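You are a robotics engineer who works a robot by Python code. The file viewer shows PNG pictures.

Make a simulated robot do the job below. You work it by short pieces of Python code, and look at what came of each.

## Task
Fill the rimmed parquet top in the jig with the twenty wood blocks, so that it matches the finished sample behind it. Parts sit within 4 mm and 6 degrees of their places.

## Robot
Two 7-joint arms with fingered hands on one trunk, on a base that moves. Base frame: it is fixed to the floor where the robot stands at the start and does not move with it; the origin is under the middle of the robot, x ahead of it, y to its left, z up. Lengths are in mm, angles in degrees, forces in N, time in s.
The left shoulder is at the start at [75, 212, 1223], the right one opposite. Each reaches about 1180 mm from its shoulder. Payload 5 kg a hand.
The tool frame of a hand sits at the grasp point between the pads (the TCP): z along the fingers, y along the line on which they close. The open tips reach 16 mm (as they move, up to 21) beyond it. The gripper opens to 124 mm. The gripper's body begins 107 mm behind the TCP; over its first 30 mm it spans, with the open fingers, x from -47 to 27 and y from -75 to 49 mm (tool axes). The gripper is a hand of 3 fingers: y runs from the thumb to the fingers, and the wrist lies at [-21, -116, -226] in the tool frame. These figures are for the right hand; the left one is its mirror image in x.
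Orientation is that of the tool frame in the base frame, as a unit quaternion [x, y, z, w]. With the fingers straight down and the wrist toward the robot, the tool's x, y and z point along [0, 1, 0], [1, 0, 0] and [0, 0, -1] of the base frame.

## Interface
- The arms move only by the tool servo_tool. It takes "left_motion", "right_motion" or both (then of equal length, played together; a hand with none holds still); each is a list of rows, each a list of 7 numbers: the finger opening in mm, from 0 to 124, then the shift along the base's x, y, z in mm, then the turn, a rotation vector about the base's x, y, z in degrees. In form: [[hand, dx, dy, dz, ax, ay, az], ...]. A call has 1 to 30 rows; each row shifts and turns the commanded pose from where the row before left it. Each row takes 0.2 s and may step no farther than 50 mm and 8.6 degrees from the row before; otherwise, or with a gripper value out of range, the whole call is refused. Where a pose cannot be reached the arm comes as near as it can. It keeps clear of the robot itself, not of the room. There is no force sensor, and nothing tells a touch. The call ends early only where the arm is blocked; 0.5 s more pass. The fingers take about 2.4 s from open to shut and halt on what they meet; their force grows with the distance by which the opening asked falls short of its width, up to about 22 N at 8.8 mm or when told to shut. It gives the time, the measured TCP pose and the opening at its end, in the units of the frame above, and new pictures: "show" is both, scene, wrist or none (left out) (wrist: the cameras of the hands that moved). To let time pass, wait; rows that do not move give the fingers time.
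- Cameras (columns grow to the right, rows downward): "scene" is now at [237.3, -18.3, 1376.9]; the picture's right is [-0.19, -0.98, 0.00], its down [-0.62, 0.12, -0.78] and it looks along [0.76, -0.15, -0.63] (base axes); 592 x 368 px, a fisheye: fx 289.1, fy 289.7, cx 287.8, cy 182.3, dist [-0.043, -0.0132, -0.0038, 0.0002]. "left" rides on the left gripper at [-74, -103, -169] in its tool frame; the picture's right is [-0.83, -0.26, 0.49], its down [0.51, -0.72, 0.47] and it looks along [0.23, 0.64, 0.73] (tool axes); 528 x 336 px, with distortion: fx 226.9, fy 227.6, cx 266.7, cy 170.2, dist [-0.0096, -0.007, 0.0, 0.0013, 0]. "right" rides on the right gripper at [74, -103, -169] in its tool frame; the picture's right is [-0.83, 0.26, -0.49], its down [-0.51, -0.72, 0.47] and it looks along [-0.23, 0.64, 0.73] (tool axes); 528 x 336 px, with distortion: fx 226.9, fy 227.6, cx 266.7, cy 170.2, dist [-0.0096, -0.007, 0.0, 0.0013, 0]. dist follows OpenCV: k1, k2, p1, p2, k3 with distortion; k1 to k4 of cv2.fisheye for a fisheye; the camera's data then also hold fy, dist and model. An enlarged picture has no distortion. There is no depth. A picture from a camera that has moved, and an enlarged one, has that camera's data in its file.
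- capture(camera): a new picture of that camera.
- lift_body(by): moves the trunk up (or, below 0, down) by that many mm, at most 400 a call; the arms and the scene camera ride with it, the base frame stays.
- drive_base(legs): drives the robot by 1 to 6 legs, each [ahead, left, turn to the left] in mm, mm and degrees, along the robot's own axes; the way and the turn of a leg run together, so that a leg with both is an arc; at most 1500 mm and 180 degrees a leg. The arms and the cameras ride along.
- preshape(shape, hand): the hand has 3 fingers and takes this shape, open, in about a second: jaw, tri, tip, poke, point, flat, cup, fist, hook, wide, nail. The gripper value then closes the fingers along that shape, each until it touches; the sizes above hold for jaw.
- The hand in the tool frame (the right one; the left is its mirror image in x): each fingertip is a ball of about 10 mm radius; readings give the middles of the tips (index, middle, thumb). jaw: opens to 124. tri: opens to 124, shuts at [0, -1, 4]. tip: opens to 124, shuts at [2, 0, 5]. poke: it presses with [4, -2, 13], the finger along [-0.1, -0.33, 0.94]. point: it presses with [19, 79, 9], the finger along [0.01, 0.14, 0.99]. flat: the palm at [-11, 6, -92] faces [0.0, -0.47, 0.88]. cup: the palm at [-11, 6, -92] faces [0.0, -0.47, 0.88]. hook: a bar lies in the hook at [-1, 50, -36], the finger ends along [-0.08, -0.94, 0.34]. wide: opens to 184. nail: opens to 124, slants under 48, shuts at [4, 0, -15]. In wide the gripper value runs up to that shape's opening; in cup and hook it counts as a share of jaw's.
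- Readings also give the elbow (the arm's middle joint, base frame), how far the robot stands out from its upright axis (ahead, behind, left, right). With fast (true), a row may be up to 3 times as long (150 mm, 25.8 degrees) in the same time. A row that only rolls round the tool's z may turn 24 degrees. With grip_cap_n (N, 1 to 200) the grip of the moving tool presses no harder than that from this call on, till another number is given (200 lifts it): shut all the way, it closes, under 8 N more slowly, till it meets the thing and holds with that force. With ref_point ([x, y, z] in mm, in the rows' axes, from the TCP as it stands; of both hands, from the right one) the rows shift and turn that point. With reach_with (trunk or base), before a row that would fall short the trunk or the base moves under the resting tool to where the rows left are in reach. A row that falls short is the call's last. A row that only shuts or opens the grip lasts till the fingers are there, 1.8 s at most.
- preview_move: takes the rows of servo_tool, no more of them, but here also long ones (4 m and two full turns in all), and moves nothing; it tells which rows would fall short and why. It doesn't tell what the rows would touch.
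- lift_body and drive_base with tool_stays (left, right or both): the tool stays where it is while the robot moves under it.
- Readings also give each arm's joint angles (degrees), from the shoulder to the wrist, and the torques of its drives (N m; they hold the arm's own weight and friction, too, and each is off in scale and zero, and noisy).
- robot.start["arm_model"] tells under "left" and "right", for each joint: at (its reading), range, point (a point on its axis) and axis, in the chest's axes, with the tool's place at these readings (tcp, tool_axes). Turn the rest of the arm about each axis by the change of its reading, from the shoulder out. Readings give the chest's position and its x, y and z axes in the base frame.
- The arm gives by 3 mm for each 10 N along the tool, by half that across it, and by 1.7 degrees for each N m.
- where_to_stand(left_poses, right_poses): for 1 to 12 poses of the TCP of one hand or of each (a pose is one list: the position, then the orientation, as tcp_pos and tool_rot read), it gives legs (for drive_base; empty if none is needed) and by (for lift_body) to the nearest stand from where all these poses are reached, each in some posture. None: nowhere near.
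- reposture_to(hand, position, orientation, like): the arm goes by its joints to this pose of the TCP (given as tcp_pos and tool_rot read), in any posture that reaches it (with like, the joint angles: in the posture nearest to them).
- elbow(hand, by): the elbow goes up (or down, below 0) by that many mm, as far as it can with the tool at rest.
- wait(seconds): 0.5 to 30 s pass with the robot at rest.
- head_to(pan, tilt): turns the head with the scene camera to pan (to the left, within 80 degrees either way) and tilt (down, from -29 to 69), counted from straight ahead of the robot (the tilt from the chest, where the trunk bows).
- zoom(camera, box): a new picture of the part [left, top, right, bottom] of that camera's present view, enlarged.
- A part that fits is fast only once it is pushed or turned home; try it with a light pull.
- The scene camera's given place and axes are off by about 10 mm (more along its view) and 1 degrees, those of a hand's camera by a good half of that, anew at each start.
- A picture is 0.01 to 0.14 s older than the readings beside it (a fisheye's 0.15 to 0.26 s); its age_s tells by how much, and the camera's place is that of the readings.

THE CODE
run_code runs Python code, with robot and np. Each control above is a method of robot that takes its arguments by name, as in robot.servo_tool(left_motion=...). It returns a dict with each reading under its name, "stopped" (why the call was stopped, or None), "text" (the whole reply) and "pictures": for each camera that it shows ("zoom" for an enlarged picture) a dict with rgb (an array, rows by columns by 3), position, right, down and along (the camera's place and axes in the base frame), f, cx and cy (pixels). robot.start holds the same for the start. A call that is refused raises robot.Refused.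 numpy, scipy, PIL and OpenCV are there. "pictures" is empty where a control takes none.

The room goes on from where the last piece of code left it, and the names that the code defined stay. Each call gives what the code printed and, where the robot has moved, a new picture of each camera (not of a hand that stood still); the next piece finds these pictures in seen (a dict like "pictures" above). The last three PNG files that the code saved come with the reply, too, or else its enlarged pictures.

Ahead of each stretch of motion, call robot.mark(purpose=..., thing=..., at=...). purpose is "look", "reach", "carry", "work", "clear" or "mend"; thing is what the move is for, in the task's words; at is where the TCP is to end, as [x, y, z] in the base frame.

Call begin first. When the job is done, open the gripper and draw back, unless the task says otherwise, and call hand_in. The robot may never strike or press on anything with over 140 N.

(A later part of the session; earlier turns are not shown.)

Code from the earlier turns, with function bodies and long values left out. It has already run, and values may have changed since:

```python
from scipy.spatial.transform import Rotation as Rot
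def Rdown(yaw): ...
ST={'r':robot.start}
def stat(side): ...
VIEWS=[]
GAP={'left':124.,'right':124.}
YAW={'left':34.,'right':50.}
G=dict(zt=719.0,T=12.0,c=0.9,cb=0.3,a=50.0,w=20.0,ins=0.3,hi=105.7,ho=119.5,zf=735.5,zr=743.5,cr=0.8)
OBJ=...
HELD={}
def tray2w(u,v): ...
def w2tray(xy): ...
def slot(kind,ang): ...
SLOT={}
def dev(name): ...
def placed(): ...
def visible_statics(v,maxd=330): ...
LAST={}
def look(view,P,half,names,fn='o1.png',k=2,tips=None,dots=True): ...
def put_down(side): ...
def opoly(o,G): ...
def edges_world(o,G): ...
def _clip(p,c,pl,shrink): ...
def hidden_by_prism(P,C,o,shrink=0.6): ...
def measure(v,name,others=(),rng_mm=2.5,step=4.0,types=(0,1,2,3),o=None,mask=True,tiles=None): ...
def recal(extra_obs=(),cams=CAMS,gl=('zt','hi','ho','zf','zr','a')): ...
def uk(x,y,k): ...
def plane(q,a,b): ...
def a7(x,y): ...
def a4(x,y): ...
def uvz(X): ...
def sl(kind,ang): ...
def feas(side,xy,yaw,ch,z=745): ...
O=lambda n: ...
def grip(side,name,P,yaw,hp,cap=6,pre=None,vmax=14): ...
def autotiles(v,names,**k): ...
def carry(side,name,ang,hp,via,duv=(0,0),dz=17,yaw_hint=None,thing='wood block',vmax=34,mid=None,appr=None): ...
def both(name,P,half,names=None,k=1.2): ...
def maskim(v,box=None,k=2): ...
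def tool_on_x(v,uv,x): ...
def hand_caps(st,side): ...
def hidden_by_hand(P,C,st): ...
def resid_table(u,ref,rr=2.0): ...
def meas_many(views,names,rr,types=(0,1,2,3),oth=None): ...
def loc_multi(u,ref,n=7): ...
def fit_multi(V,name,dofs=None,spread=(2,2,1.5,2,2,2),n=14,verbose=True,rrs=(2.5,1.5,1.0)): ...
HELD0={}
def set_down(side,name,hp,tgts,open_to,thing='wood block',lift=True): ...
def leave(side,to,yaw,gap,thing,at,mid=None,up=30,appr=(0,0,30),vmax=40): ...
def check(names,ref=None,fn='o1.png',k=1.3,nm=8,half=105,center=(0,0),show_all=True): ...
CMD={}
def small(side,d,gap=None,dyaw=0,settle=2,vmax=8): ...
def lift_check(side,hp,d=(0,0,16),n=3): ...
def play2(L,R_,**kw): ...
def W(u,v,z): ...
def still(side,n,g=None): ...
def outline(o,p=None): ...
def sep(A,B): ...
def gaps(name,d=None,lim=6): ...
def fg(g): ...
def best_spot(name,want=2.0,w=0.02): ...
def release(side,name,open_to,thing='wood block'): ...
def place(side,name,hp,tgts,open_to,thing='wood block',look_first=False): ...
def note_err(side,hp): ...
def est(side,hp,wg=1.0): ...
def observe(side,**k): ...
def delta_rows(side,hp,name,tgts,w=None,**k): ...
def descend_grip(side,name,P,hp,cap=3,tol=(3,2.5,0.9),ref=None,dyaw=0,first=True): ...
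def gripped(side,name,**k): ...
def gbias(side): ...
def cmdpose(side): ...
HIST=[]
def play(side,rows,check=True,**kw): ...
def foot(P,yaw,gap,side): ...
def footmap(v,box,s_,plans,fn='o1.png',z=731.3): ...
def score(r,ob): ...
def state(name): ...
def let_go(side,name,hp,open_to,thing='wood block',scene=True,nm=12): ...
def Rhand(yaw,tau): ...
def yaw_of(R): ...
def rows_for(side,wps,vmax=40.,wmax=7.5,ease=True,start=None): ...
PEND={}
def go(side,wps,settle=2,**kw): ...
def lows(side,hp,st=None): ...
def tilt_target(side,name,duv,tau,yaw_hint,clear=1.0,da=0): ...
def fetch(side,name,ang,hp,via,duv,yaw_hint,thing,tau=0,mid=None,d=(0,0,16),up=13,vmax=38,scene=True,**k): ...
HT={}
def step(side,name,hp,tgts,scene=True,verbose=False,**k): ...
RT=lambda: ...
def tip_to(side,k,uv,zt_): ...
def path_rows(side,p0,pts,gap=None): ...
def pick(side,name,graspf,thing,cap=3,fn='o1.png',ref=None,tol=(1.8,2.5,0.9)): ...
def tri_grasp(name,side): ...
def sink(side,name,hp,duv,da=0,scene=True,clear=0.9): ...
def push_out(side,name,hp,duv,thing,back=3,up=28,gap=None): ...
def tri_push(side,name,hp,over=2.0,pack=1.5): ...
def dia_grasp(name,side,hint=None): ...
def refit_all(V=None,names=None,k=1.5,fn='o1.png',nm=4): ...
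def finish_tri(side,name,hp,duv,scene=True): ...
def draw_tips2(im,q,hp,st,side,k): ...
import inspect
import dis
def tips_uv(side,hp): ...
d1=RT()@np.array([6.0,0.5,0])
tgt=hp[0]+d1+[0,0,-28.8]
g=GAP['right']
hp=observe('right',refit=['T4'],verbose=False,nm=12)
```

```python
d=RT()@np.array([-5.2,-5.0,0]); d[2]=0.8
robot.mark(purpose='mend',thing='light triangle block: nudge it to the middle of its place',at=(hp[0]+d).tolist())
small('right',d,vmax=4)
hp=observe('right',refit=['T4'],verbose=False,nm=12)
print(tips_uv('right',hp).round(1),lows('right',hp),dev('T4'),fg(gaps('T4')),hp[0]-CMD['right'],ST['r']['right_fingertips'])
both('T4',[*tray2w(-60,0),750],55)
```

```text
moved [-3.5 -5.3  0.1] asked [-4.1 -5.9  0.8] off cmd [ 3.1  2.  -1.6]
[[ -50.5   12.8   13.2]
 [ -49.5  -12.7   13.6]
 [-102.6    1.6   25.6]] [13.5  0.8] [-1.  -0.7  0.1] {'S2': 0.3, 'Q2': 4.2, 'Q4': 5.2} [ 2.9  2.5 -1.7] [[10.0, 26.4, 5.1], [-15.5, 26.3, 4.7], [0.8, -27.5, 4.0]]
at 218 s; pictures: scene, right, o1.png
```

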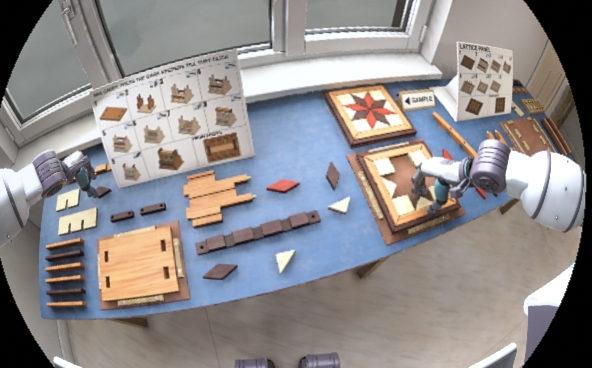

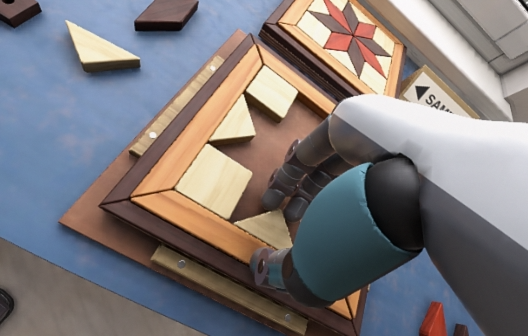

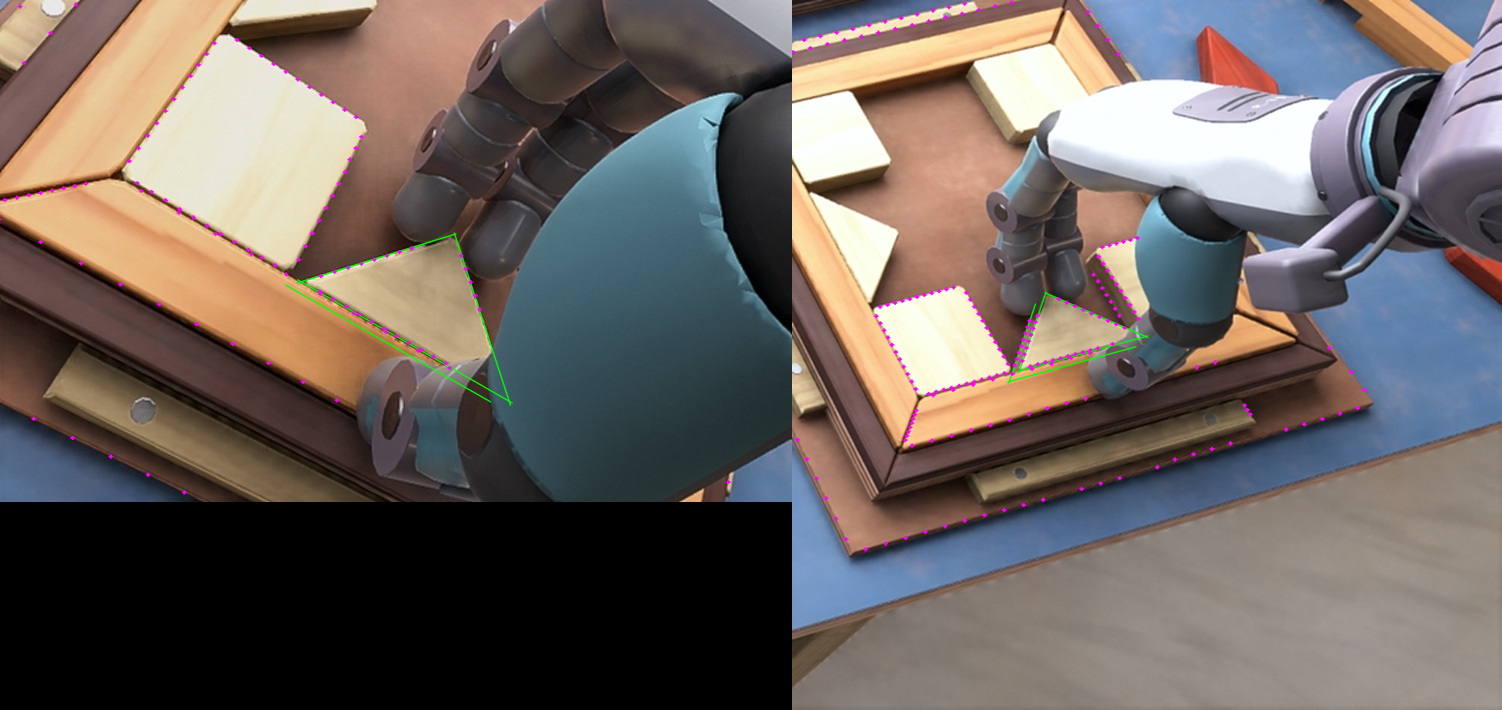

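```python
for h in HIST[-14:]:
    r=h['rows']; print(h['side'],len(r),'gaps',np.unique(r[:,0].round(0)).tolist(),'sum',r[:,1:].sum(0).round(1).tolist())
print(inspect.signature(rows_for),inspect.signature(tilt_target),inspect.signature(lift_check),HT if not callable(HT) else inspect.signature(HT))
print(HELD0['T4'],HELD0['T2'])
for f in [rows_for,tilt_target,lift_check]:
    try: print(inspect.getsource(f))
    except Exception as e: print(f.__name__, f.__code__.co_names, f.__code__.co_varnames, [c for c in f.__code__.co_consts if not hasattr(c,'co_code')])
dis.dis(fetch)
```

```text
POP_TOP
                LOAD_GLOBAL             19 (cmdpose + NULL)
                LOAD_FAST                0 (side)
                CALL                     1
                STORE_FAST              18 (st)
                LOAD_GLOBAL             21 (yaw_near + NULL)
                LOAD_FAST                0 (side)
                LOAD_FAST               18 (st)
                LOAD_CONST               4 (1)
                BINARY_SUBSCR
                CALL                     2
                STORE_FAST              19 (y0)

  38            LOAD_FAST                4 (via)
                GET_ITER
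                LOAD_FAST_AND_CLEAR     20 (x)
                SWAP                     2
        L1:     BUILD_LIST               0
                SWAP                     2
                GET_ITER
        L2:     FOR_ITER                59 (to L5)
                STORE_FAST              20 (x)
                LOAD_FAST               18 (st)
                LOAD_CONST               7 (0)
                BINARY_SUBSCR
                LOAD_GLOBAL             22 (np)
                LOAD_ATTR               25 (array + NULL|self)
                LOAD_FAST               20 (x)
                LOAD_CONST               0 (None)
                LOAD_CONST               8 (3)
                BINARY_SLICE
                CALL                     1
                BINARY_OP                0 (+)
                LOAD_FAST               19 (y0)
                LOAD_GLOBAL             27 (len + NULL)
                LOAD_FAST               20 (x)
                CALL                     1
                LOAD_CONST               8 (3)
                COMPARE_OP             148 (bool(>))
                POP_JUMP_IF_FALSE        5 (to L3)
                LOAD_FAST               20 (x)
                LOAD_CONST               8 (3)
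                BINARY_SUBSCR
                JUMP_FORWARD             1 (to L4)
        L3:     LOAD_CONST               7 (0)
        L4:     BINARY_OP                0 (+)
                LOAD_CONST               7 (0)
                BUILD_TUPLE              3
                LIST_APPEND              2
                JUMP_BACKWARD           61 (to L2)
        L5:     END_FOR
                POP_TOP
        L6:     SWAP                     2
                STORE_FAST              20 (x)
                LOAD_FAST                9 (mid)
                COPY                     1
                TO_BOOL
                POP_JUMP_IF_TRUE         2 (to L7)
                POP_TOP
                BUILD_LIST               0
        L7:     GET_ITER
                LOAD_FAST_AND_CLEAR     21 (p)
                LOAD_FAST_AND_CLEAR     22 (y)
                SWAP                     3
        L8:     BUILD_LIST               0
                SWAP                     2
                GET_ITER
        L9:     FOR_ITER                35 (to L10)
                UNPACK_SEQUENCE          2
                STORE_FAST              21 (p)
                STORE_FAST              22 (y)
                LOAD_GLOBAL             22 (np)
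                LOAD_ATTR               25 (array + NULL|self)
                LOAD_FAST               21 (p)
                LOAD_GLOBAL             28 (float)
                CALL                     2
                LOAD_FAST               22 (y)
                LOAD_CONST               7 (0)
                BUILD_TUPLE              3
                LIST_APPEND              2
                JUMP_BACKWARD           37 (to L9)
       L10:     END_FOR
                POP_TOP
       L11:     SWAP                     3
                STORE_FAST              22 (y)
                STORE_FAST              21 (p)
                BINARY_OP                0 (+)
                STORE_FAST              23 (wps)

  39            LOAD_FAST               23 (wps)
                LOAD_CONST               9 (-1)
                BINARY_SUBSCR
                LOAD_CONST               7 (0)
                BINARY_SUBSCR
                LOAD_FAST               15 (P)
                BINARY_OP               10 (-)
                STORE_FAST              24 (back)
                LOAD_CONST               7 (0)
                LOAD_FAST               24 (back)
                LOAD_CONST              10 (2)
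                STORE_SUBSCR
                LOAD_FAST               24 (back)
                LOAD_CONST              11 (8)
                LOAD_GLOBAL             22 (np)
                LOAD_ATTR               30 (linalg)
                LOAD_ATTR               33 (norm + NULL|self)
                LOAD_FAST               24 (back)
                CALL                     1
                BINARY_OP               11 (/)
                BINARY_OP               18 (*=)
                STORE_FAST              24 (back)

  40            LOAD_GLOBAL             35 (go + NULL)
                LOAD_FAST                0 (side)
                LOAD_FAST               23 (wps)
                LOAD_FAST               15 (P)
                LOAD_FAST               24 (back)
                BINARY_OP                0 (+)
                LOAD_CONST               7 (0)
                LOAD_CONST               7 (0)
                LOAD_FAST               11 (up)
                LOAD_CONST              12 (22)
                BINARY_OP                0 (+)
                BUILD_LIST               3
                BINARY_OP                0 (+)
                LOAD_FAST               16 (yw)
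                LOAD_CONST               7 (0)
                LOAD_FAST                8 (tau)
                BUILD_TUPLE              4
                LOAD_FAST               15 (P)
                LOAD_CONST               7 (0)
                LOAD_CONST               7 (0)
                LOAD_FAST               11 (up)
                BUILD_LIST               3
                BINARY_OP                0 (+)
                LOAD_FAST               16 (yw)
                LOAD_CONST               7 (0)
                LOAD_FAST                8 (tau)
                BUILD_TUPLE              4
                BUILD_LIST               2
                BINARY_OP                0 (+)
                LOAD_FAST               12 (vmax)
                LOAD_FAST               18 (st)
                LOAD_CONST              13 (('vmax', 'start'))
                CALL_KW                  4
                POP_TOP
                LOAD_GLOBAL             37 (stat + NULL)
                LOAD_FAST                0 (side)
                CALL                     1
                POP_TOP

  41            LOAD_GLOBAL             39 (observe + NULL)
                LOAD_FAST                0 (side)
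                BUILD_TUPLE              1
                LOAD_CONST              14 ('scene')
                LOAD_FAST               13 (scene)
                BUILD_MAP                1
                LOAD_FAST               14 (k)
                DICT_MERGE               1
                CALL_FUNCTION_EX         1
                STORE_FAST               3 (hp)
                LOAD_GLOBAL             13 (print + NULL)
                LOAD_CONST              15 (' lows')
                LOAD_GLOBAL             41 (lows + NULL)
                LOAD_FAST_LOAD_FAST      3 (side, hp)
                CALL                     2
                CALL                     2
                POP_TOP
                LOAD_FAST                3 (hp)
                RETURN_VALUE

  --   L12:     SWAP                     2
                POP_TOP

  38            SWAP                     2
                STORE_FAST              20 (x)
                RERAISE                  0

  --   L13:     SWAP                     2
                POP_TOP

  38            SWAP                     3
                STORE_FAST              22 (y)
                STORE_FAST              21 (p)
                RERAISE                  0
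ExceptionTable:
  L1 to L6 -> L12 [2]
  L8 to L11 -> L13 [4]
at 218 s; pictures: none, as the robot has not moved
```

```python
for h in HIST[-16:]:
    r=h['rows']; print(h['side'],len(r),'gaps',np.unique(r[:,0].round(0)).tolist(),'sum',r[:,1:].sum(0).round(1).tolist())
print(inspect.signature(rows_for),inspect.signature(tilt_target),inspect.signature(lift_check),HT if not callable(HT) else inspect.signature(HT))
print(HELD0['T4'],HELD0['T2'])
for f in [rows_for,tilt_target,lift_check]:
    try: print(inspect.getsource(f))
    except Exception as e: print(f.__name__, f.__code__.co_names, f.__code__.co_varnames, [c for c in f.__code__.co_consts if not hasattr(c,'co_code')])
def ops(f):
    out=[];ln=None
    for i in dis.get_instructions(f):
        if i.opname in('RESUME','POP_TOP','PUSH_NULL'): continue
        s=i.argrepr or ('' if i.arg is None else str(i.arg))
        out.append({'LOAD_FAST':'','LOAD_GLOBAL':'','LOAD_CONST':'','LOAD_ATTR':'.','STORE_FAST':'->','BINARY_OP':'','BINARY_SUBSCR':'[]','LOAD_FAST_LOAD_FAST':''}.get(i.opname,i.opname[:7]+':')+s.replace(' + NULL|self','').replace(' + NULL',''))
    print(f.__name__,' '.join(out))
ops(tilt_target); ops(lift_check); ops(go); ops(step)
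```

```text
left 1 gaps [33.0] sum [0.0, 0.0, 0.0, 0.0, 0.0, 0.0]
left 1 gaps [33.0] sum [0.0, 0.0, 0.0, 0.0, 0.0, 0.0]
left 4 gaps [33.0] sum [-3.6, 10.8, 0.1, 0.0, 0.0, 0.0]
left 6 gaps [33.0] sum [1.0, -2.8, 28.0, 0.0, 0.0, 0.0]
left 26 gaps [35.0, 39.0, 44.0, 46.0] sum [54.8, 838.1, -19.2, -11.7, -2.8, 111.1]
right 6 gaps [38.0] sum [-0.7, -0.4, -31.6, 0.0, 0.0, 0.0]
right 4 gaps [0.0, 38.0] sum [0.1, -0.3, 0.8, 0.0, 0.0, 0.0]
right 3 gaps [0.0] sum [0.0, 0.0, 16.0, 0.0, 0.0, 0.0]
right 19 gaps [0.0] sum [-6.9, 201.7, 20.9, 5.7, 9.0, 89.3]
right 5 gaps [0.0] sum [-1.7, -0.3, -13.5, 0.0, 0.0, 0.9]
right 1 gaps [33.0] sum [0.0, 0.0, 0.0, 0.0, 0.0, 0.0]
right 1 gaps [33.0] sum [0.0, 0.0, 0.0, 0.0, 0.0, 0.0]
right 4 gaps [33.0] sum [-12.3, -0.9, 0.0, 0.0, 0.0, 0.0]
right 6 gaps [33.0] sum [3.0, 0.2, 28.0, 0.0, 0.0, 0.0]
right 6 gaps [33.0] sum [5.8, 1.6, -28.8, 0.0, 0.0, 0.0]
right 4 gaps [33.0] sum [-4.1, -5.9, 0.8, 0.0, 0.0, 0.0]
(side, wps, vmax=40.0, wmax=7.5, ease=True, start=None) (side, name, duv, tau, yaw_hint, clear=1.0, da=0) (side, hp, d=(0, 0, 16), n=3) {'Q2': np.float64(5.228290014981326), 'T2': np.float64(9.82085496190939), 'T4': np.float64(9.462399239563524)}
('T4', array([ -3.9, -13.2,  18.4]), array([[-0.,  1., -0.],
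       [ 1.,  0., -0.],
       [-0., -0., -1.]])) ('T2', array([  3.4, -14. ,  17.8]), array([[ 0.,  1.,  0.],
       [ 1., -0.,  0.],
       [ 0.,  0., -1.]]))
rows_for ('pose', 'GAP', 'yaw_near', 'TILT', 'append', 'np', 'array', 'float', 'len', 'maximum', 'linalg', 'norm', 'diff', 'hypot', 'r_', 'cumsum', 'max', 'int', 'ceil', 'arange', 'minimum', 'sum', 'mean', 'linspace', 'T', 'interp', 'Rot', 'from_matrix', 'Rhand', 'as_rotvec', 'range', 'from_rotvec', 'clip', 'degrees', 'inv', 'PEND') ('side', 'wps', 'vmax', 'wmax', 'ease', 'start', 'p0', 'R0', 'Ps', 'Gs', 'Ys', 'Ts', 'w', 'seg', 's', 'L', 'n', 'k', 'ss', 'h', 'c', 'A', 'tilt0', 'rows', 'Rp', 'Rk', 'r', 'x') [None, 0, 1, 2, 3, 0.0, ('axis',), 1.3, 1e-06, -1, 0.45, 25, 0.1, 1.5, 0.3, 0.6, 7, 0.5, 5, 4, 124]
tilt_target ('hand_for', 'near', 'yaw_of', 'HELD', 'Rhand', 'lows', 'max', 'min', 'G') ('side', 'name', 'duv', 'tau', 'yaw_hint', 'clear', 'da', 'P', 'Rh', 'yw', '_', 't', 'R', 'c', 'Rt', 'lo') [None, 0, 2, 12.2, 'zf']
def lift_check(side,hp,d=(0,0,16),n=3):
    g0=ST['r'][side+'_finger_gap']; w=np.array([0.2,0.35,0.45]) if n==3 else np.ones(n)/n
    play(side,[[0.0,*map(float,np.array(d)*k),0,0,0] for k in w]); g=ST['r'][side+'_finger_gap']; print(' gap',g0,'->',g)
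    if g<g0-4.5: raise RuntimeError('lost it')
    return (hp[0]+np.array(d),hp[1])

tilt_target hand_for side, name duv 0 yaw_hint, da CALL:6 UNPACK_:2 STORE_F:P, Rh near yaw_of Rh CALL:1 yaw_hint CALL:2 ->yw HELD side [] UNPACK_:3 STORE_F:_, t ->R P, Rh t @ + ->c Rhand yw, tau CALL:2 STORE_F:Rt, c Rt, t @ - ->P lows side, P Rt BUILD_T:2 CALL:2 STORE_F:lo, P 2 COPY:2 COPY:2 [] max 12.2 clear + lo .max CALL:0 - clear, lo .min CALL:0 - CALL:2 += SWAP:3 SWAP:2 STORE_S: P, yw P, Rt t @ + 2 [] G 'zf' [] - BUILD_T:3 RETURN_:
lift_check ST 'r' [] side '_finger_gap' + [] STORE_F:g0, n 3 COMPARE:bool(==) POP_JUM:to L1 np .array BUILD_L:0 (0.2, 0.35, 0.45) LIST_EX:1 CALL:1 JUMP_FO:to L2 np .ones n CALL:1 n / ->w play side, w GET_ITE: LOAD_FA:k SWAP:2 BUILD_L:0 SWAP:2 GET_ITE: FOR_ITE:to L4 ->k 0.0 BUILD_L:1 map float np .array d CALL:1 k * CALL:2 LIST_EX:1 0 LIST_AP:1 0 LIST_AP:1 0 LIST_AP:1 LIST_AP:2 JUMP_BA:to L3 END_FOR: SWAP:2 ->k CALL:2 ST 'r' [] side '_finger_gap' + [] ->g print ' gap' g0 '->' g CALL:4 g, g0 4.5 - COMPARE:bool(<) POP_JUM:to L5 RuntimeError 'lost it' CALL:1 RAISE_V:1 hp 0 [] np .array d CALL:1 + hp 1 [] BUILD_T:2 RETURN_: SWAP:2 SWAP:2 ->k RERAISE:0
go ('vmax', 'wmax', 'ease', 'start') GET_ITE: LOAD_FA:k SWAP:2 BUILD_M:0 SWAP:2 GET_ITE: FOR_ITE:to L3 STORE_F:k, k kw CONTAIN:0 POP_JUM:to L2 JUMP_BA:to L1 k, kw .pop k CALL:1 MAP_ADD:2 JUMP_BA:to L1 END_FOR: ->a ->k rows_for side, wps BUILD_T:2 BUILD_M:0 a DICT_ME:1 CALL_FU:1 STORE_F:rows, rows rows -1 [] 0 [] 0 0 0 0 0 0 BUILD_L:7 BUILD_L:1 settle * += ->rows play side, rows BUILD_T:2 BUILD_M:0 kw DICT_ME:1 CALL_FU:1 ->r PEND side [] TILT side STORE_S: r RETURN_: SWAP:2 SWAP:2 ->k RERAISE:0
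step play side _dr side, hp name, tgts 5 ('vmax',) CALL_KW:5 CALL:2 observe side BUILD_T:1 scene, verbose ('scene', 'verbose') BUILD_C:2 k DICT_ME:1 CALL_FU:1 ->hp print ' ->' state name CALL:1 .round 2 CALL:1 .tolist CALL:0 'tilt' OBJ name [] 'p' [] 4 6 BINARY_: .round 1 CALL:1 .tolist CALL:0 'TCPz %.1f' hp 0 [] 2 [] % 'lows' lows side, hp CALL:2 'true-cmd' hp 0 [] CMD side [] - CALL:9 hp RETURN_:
at 218 s; pictures: none, as the robot has not moved
```

```python
P,yw=tri_grasp('T1','right'); print(P,yw)
st=cmdpose('right'); b=RT()@np.array([2.5,0,0])
robot.mark(purpose='clear',thing='light triangle block',at=(hp[0]+b+[0,0,16]).tolist())
play('right',[[33,float(b[0]),float(b[1]),3,0,0,0],[33,0,0,13,0,0,0]])
robot.mark(purpose='reach',thing='light triangle block',at=P.tolist())
st=cmdpose('right')
go('right',[(st[0]+[-3,15,25],15,35,10),(P+[12,-35,62],yw-4,38,0),(P+[0,0,30],yw,38,0)],start=st,vmax=42)
stat('right')
hp=observe('right',ref=['T1'],verbose=True,scene=False)
look(LAST['V'][0],[*OBJ['T1']['p'][:2],731],60,['T1'],'o1.png',k=1.5)
```

```text
[466.6 -87.5 737.1] 54.37430126519132
   moved [ 2.6 -0.3 17.1] asked [ 2.5  0.5 16. ] off cmd [ 3.2  1.2 -0.5]
right hand would fall short: row 7, 8, 9 (row 7: joint 4 at its end (1 is at the shoulder); short by 42.0 mm and 4.0 degrees; another posture of the arm reaches the last pose; with reach_with the robot looks for a place from which the rows are in reach)
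right fingertips at the last pose, as now bent (base frame): [[475.0, -60.0, 762.0], [496.0, -75.0, 762.0], [451.0, -109.0, 763.0]]
Traceback (most recent call last):
  File "code114", line 7, in <module>
    go('right',[(st[0]+[-3,15,25],15,35,10),(P+[12,-35,62],yw-4,38,0),(P+[0,0,30],yw,38,0)],start=st,vmax=42)
    ~~^^^^^^^^^^^^^^^^^^^^^^^^^^^^^^^^^^^^^^^^^^^^^^^^^^^^^^^^^^^^^^^^^^^^^^^^^^^^^^^^^^^^^^^^^^^^^^^^^^^^^^^
  File "code86", line 5, in play
    a=len(LOG)-1; r=_play2(side,rows,check,**kw); HIST.append(dict(side=side,rows=np.array(rows),a=a,b=len(LOG)-1,view=len(VIEWS))); return r
                    ~~~~~~^^^^^^^^^^^^^^^^^^^^^^
  File "code68", line 5, in play
    p0=pose(side)[0]; d=np.array(rows)[:,1:4].sum(0); r=_play(side,rows,check,**kw)
                                                        ~~~~~^^^^^^^^^^^^^^^^^^^^^^
  File "code23", line 47, in play
    if 'every row is in reach' not in pv['text']: print(pv['text']); raise RuntimeError('short')
                                                                     ^^^^^^^^^^^^^^^^^^^^^^^^^^^
RuntimeError: short
at 219 s; pictures: scene, right
```

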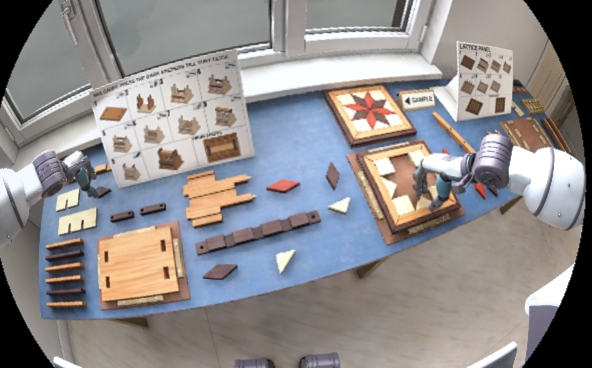

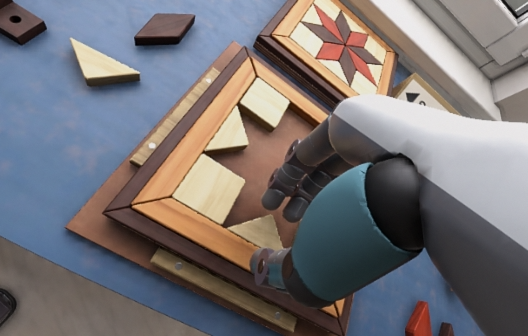

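```python
def pv(side,wps,**k):
    keep=PEND.get(side); rows=rows_for(side,wps,**k); t=robot.preview_move(**{side+'_motion':rows[:30]})['text']
    return len(rows),t.split('\n')[0][:330]
st=cmdpose('right')
for name_,w in {
 'a':[(st[0]+[0,15,20],18,35,10),(P+[60,-80,45],yw,38,0),(P+[0,0,30],yw,38,0)],
 'b':[(st[0]+[0,15,20],18,35,10),(P+[90,-30,45],yw,38,0),(P+[0,0,30],yw,38,0)],
 'c':[(st[0]+[0,15,20],18,35,10),(P+[90,0,35],yw,38,0),(P+[0,0,30],yw,38,0),(P,yw,38,0)],
 }.items(): print(name_,pv('right',w,start=st,vmax=42))
q=Rot.from_matrix(Rdown(yw)).as_quat().tolist()
print(robot.where_to_stand(right_poses=[[*map(float,P),*q],[*map(float,P+[0,0,30]),*q]])['text'])
print(ST['r']['chest'] if 'chest' in ST['r'] else [k for k in ST['r'].keys()])
```

```text
a (13, 'every row is in reach')
b (14, 'every row is in reach')
c (16, 'every row is in reach')
legs: []
by: 0.0
['stopped', 'text', 'clock', 'left_tcp_pos', 'left_tool_rot', 'left_finger_gap', 'left_shape', 'left_fingertips', 'left_joint angles', 'left_joint torques', 'left_elbow', 'right_tcp_pos', 'right_tool_rot', 'right_finger_gap', 'right_shape', 'right_fingertips', 'right_joint angles', 'right_joint torques', 'right_elbow', "right joints allow a turn about the tool's z of", 'trunk travel left (down, up)', 'robot x, y, heading', 'stands out', 'chest position', 'chest axes', 'head pan, tilt', 'pictures']
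at 219 s; pictures: scene
```

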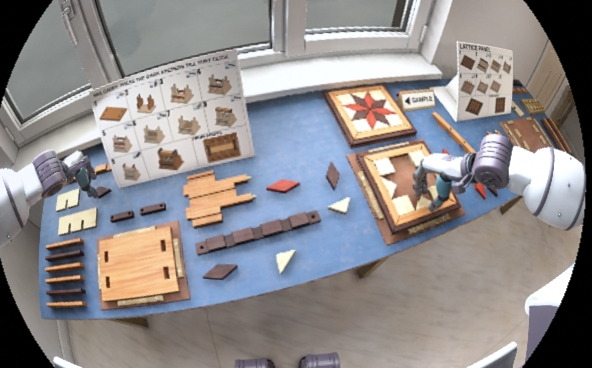

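```python
robot.mark(purpose='reach',thing='light triangle block',at=P.tolist())
go('right',[(st[0]+[0,15,20],18,35,10),(P+[55,-80,50],yw,38,0),(P+[0,0,30],yw,38,0)],start=st,vmax=42)
stat('right')
hp=observe('right',ref=['T1'],verbose=True,scene=False)
look(LAST['V'][0],[*OBJ['T1']['p'][:2],731],60,['T1'],'o1.png',k=1.5)
```

```text
moved [-104.6  377.7   -8.4] asked [-104.4  379.3  -10.3] off cmd [ 3.  -0.4  1.5]
right p [467.5 -89.  769.7] yaw 54.25 z [0.004, 0.001, -1.0] gap 36.8 jaw tips [[9.4, 28.9, 5.0], [-16.1, 28.4, 5.3], [0.0, -29.4, 3.6]] q [83.6, 50.6, -96.4, 143.1, 23.4, -61.1, 47.5] elb [425.1, -637.0, 1030.3] t 221.9
 view 127 right ex [-0.1, -0.1, -0.0, 0.9, -0.8, -0.1] ref 82/88 {}
 hand [468.6 -90.  769.7] yaw 54.24 tilt [0.006, -0.0] true-cmd [ 4.1 -1.3  1.5]
  nb {}
at 222 s; pictures: scene, right, o1.png
```

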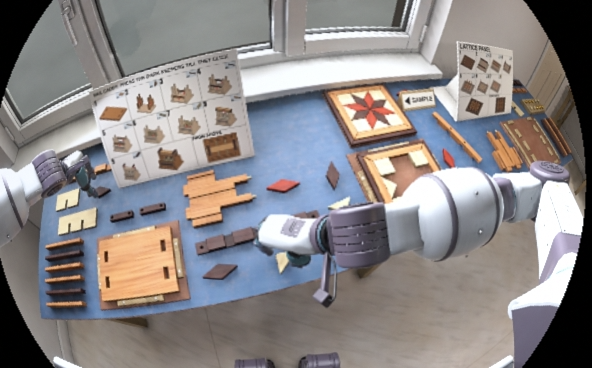

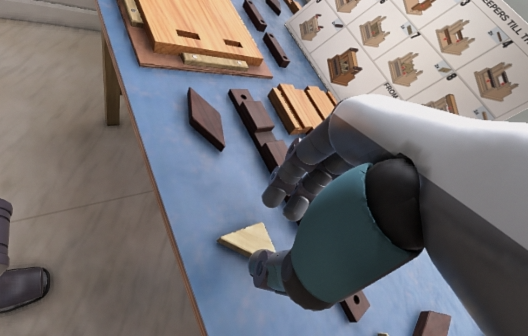

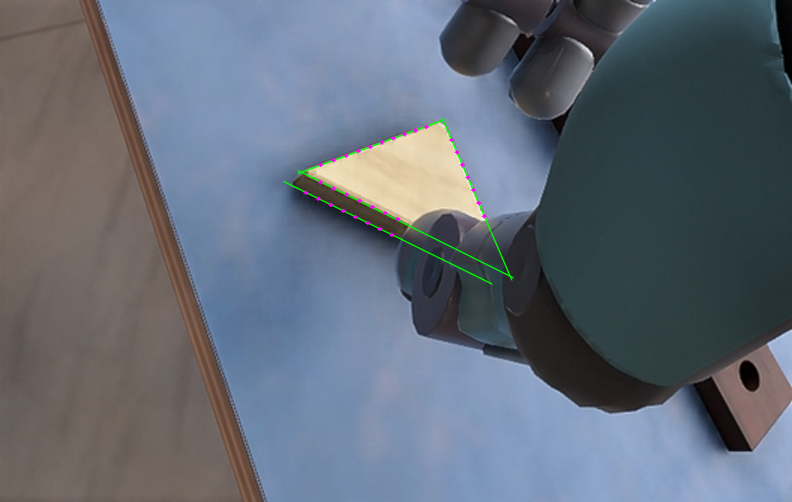

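```python
cands=[v for v in VIEWS if v['cam']=='scene']
s=[v for v in cands if v['id']<40][0]
print(s['id'],len(s['tiles']))
P,yw=tri_grasp('T1','right')
footmap(s,(400,600,-200,120),2.5,[(P,yw,38,'right')],z=731.3)
```

```text
0 10
at 222 s; pictures: o1.png
```

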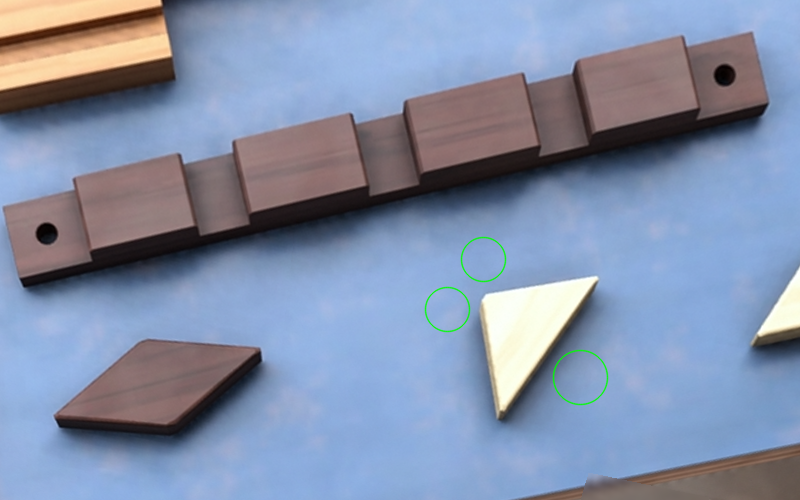

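```python
hp=pick('right','T1',tri_grasp,'light triangle block')
print(HELD['right'])
```

```text
hover err [ 2.  -2.5 32.6] dyaw 0.1 n 32 ex [ 0.9 -0.8 -0.1]
   moved [ -1.7   3.1 -32.6] asked [ -1.2   1.  -31. ] off cmd [ 2.5  1.7 -0.1]
 down err [0.4 0.8 0. ] reading z 17.8 vision z 17.8
right p [465.8 -86.1 737.5] yaw 54.25 z [0.004, 0.001, -1.0] gap 21.0 jaw tips [[9.1, 18.0, 5.1], [-15.2, 20.8, 5.9], [0.1, -22.2, 4.2]] q [81.1, 49.9, -98.2, 140.5, 19.4, -59.0, 47.9] elb [417.2, -633.4, 1014.6] t 224.5
   T1 score 14.8/16 [460.77, -100.91, 53.92] sd [0.23, 0.16, 0.64]
 view 130 ['D2'] 59 ex [0.6, -0.7, 0.1] hand [466.5 -87.  737.6] in hand [ -3.4 -14.7  18.3] angle -0.4
('T1', array([ -3.4, -14.7,  18.3]), array([[-0.,  1., -0.],
       [ 1.,  0.,  0.],
       [ 0., -0., -1.]]))
at 225 s; pictures: scene, right, o1.png
```

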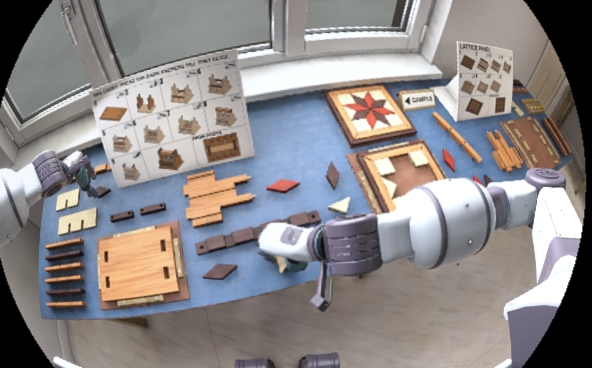

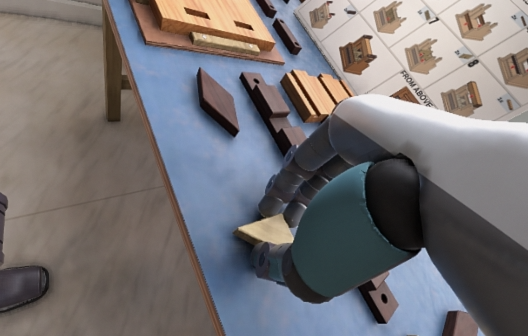

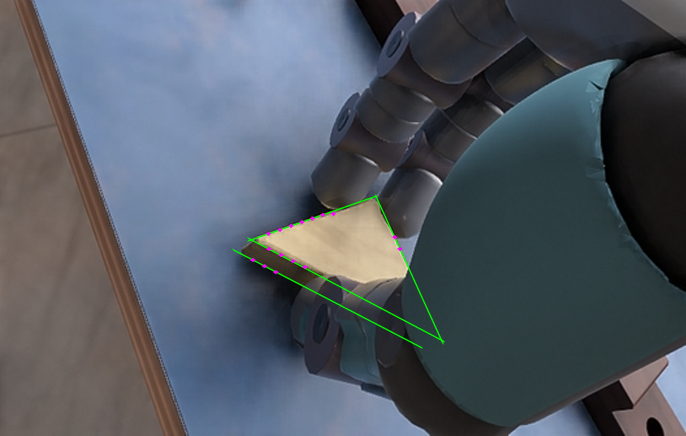

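```python
SLOT['T1']=-90
Pt,ywt,h=tilt_target('right','T1',(0.7,3.5),12,101); print(Pt,ywt,h)
st=cmdpose('right'); st=(st[0]+[0,0,16],st[1])
r=pv('right',[(st[0]+[20,-18,24],54+5,0),(st[0]+[70,-100,48],54+20,0),(Pt+[0,8,35],ywt,0,12),(Pt+[0,0,13],ywt,0,12)],start=st,vmax=38); print(r)
assert 'every row' in r[1]
hp=fetch('right','T1',-90,hp,[(20,-18,24,5),(70,-100,48,20)],(0.7,3.5),101,'light triangle block',tau=12)
print(state('T1'),fg(gaps('T1')))
both('T1',[*tray2w(0,-65),755],60)
```

```text
[ 652.7 -516.3  761.7] 101.50074919175968 9.765527424534639
(17, 'every row is in reach')
to [ 652.7 -516.3  761.7] 101.5 h 9.8
   moved [-1.3  2.3 15. ] asked [ 0.  0. 16.] off cmd [ 1.2  3.8 -0.7]
 gap 21.0 -> 21.1
   moved [ 188.2 -429.8   22.1] asked [ 186.9 -429.7   22.6] off cmd [ 2.5  3.7 -1.2]
right p [ 652.7 -513.6  774.6] yaw 101.68 z [0.045, -0.205, -0.978] gap 20.8 jaw tips [[9.1, 18.0, 5.1], [-16.3, 20.6, 5.1], [0.8, -22.8, 3.7]] q [110.1, 74.4, -105.2, 101.7, 109.4, -62.6, -83.9] elb [314.4, -740.7, 1191.7] t 229.6
 view 131 right ex [-0.1, 0.0, -0.0, 0.7, 1.2, -0.5] ref 134/156 {'T1': '12/18', 'S3': '31/34', 'Q2': '37/44'}
 view 132 scene ex [0.0, -0.0, 0.0, -0.4, -0.2, -0.1] ref 149/163 {'T1': '14/17', 'S3': '22/25', 'Q1': '22/31', 'Q2': '42/51'}
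 hand [ 653.4 -512.6  774. ] yaw 101.63 tilt [0.044, -0.206] true-cmd [ 3.2  4.7 -1.8]
  nb {'S3': [-0.4, -0.5, -0.0], 'Q1': [1.4, -1.5, -0.2], 'Q2': [-0.2, -0.9, -0.2]}
  T1 [659.9, -530.3, 99.2, 759.3, 1.5, 11.6] sd [0.24, 0.22, 0.54, 0.29, 0.65, 0.93] dev [1.59, 6.21, -1.94] over floor 22.1
  in hand [ -2.8 -15.1  18.3] {'Q1': 3.0, 'Q2': 5.2}
 lows [25.7 15.1]
[ 1.6  6.2 -1.9 22.1] {'Q1': 3.0, 'Q2': 5.2}
at 230 s; pictures: scene, right, o1.png
```

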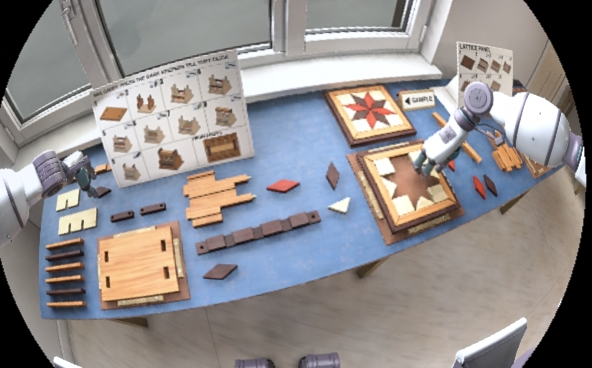

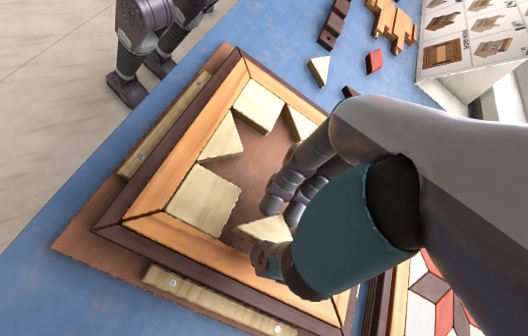

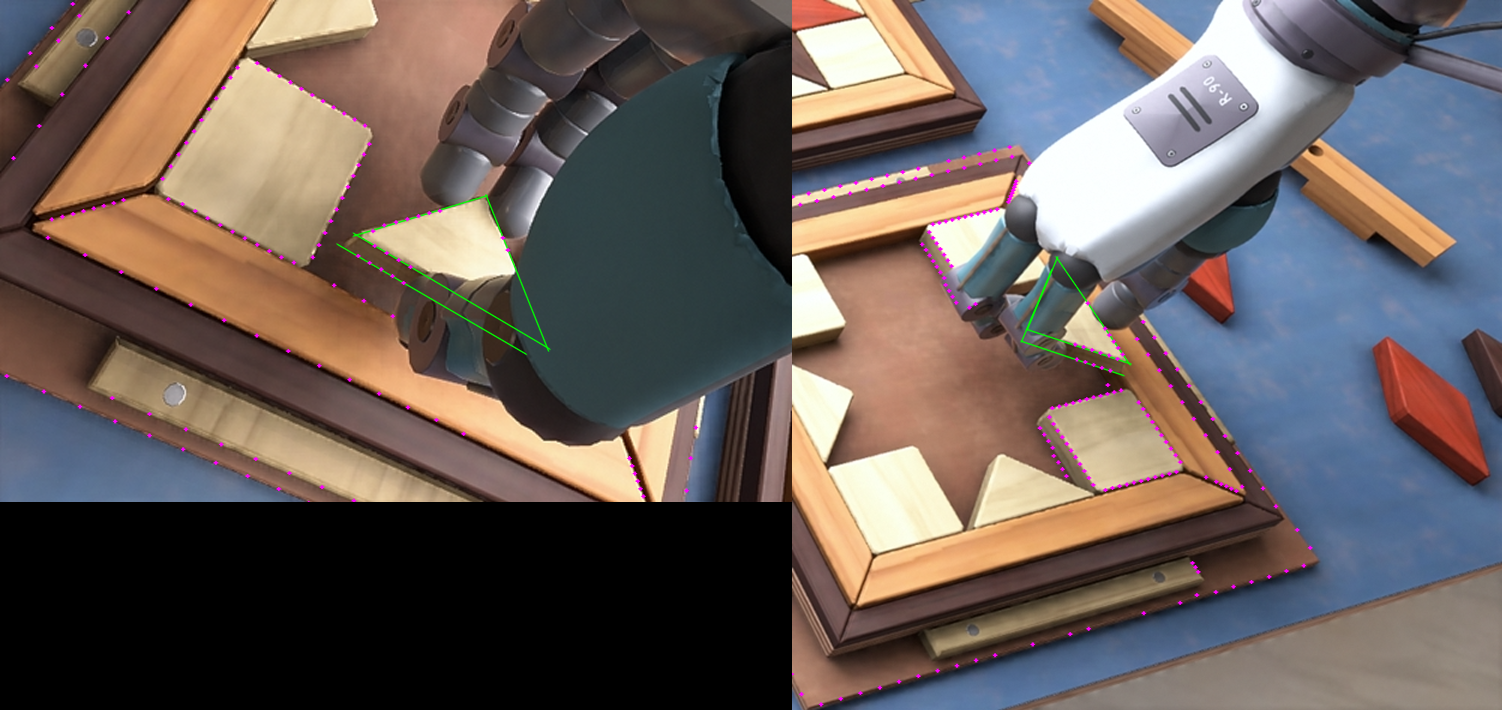

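```python
def tri_push2(side,name,hp,lat=0,over=1.2,pack=1.1):
    tp=tips_uv(side,hp); notch=tp[:2,:2].mean(0); s_=slot('t',SLOT[name]); e=s_[:2]/np.linalg.norm(s_[:2])
    return e*(50+pack-0.95+over)+np.array(lat)-notch
hp=sink('right','T1',hp,(0.6,3.2))
g=gaps('T1'); print(fg(g)); assert min(list(g.values())+[9])>0.2,g
hp=let_go('right','T1',hp,33,'light triangle block')
print(tips_uv('right',hp).round(1),lows('right',hp),tri_push2('right','T1',hp,(0.5,0)))
both('T1',[*tray2w(0,-65),755],60)
```

```text
moved [ -0.9  -6.8 -12.9] asked [ -1.   -3.4 -12.6] off cmd [ 2.6  0.3 -1.5]
  in hand [ -4.3 -13.3  18.2] {'S3': 3.0, 'Q1': 3.8, 'Q2': 4.4}
 -> [0.94, 1.76, -0.48, 10.02] tilt [0.3, 12.0] TCPz 762.1 lows [13.5  2.9] true-cmd [ 2.7  1.6 -1.2]
{'S3': 3.0, 'Q1': 3.8, 'Q2': 4.4}
 landed [1.24, 2.22, -0.65] shift in tool [-0.3, 0.4] turn -0.2 (in-hand y was -13.3) {'S3': 3.4, 'Q1': 3.5, 'Q2': 4.7} n 39
[[-14.4 -42.9  14.7]
 [ 10.4 -41.6  14.8]
 [ -3.1 -94.5  27.2]] [15.1  2.1] [ 2.5 -9.1]
at 232 s; pictures: scene, right, o1.png
```

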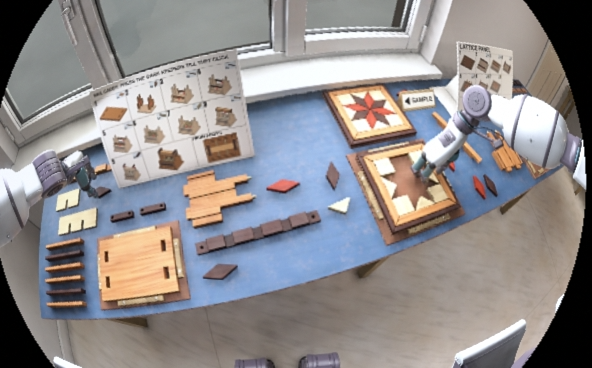

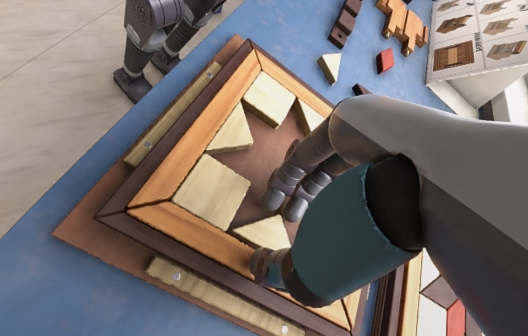

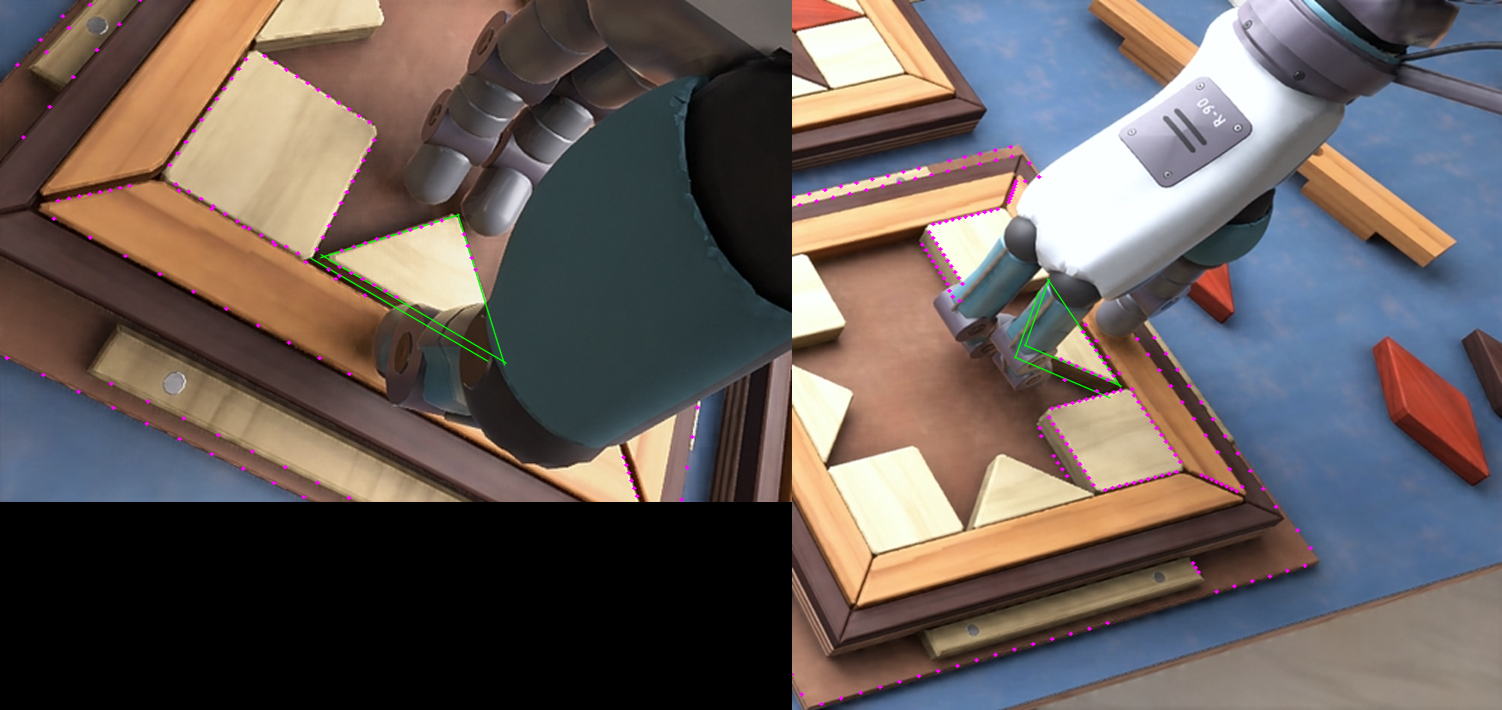

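```python
def tri_push2(side,name,hp,lat=(0,0),over=1.2,pack=1.1):
    tp=tips_uv(side,hp)[:2,:2]; s_=slot('t',SLOT[name]); e=s_[:2]/np.linalg.norm(s_[:2]); t=np.array([-e[1],e[0]])
    a=tp@t; b=-(tp@e); i=np.argsort(a); a=a[i]; b=b[i]
    ta=(a[0]+a[1]+b[1]-b[0])/2; ba=(b[0]+b[1]+a[1]-a[0])/2-13.7
    apex=t*ta-e*ba
    return e*(50+pack+over)+np.array(lat)-apex
duv=tri_push2('right','T1',hp,(0.5,0)); print(duv)
push_out('right','T1',hp,duv,'light triangle block')
s_=slot('t',-90); OBJ['T1']['p'][:2]=tray2w(*(s_[:2]*(1+1.1/85.4)+[0.5,0]))
hp=observe('right',refit=['T1'],nm=12)
both('T1',[*tray2w(0,-65),755],60)
```

```text
[ 1.8 -8.8]
   moved [ 3.2 -6.4  0.9] asked [ 3.5 -8.2  0. ] off cmd [ 2.2  2.1 -0.4]
   moved [ 0.4  2.3 27.5] asked [-1.2  2.8 28. ] off cmd [ 3.8  1.7 -0.9]
 view 137 right ex [-0.1, -0.0, -0.2, 0.7, 0.3, -0.1] ref 137/157 {'T1': '21/26', 'S3': '24/27', 'Q1': '8/8', 'Q2': '38/44'}
 view 138 scene ex [0.1, -0.0, 0.0, -0.6, -0.8, 0.3] ref 114/127 {'T1': '26/31', 'S3': '31/34', 'Q1': '32/41', 'Q2': '43/52'}
 hand [ 656.2 -524.6  790.1] yaw 103.36 tilt [0.05, -0.208] true-cmd [ 4.7  1.6 -1.1]
  nb {'S3': [-0.3, -0.6, 0.0], 'Q1': [1.5, -1.8, -0.1], 'Q2': [-0.1, -1.1, -0.2]}
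  T1 [661.3, -536.8, 101.2] sd [0.14, 0.14, 0.32] dev [1.68, -0.82, 0.1]
at 234 s; pictures: scene, right, o1.png
```

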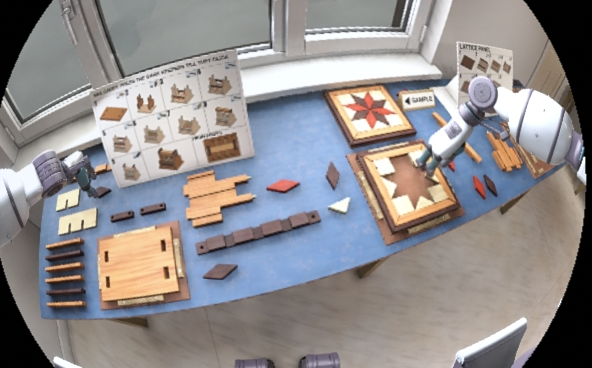

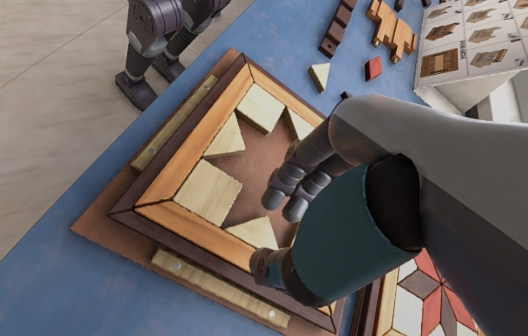

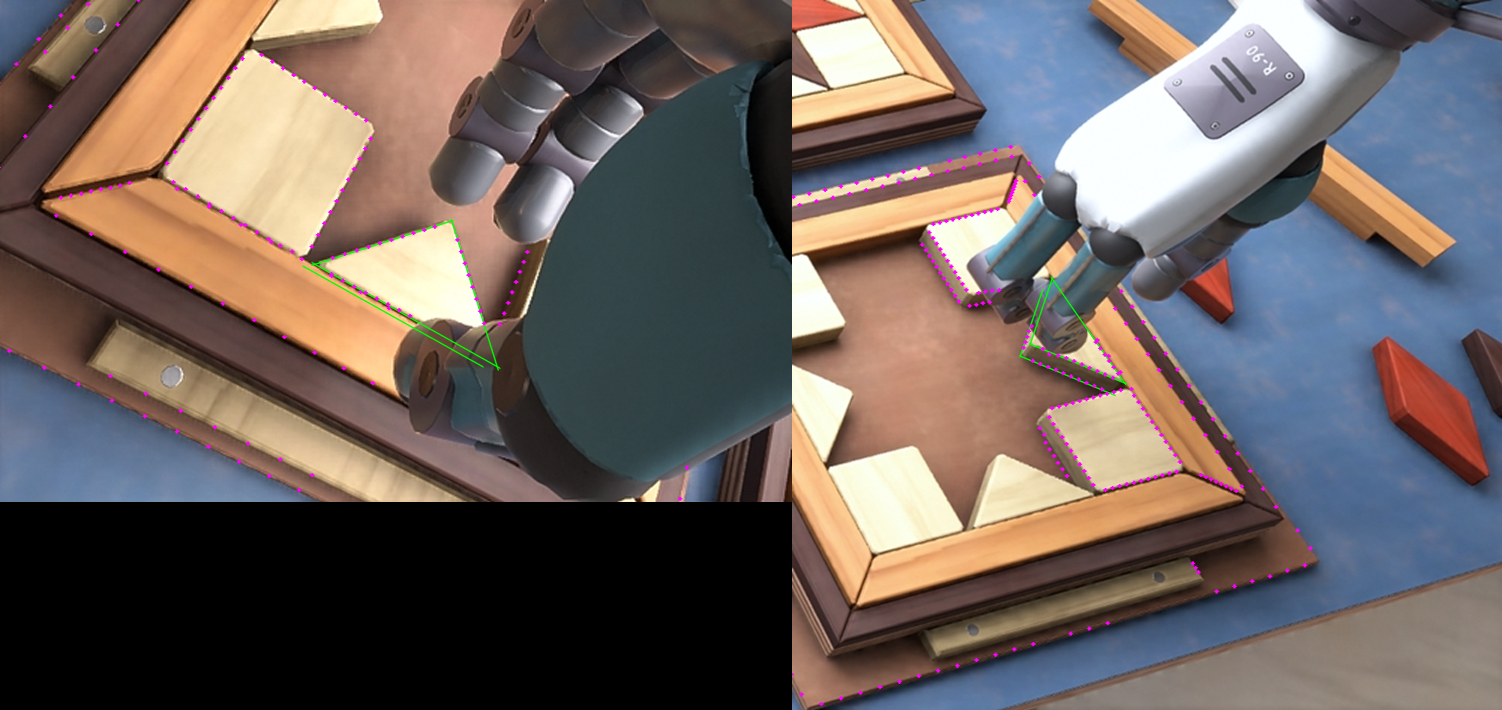

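```python
P,yw=tri_grasp('T3','right'); print(P,yw)
st=cmdpose('right'); print(YAW['right'],st[0])
w=[(st[0]+[-2,15,12],106,35,11),(P+[5,-40,62],yw-10,38,0),(P+[0,0,30],yw,38,0)]
print(pv('right',w+[(P,yw,38,0)],start=st,vmax=42))
Pt=np.r_[tray2w(70,0),762]
print(pv('right',w+[(P+[0,-20,50],yw,38,0),(Pt+[0,0,30],191,38,12),(Pt,191,38,12)],start=st,vmax=49,wmax=8.5,ease=False))
footmap(s,(520,760,-340,-60),2.5,[(P,yw,38,'right')],z=731.3)
```

```text
[ 594.7 -248.6  737.1] -159.30039413766065
103.52599252741088 [ 654.5 -525.1  790.1]
(43, 'right hand would fall short: row 30 (row 30: joint 6, 7 at its end (1 is at the shoulder); short by 7.0 mm and 6.0 degrees; another posture of the arm reaches the last pose; with reach_with the robot looks for a place from which the rows are in reach)')
(80, 'right hand would fall short: row 26, 27, 28, 29, 30 (row 26: joint 6, 7 at its end (1 is at the shoulder); short by 5.0 mm and 5.0 degrees; another posture of the arm reaches the last pose; with reach_with the robot looks for a place from which the rows are in reach)')
at 234 s; pictures: scene, o1.png
```

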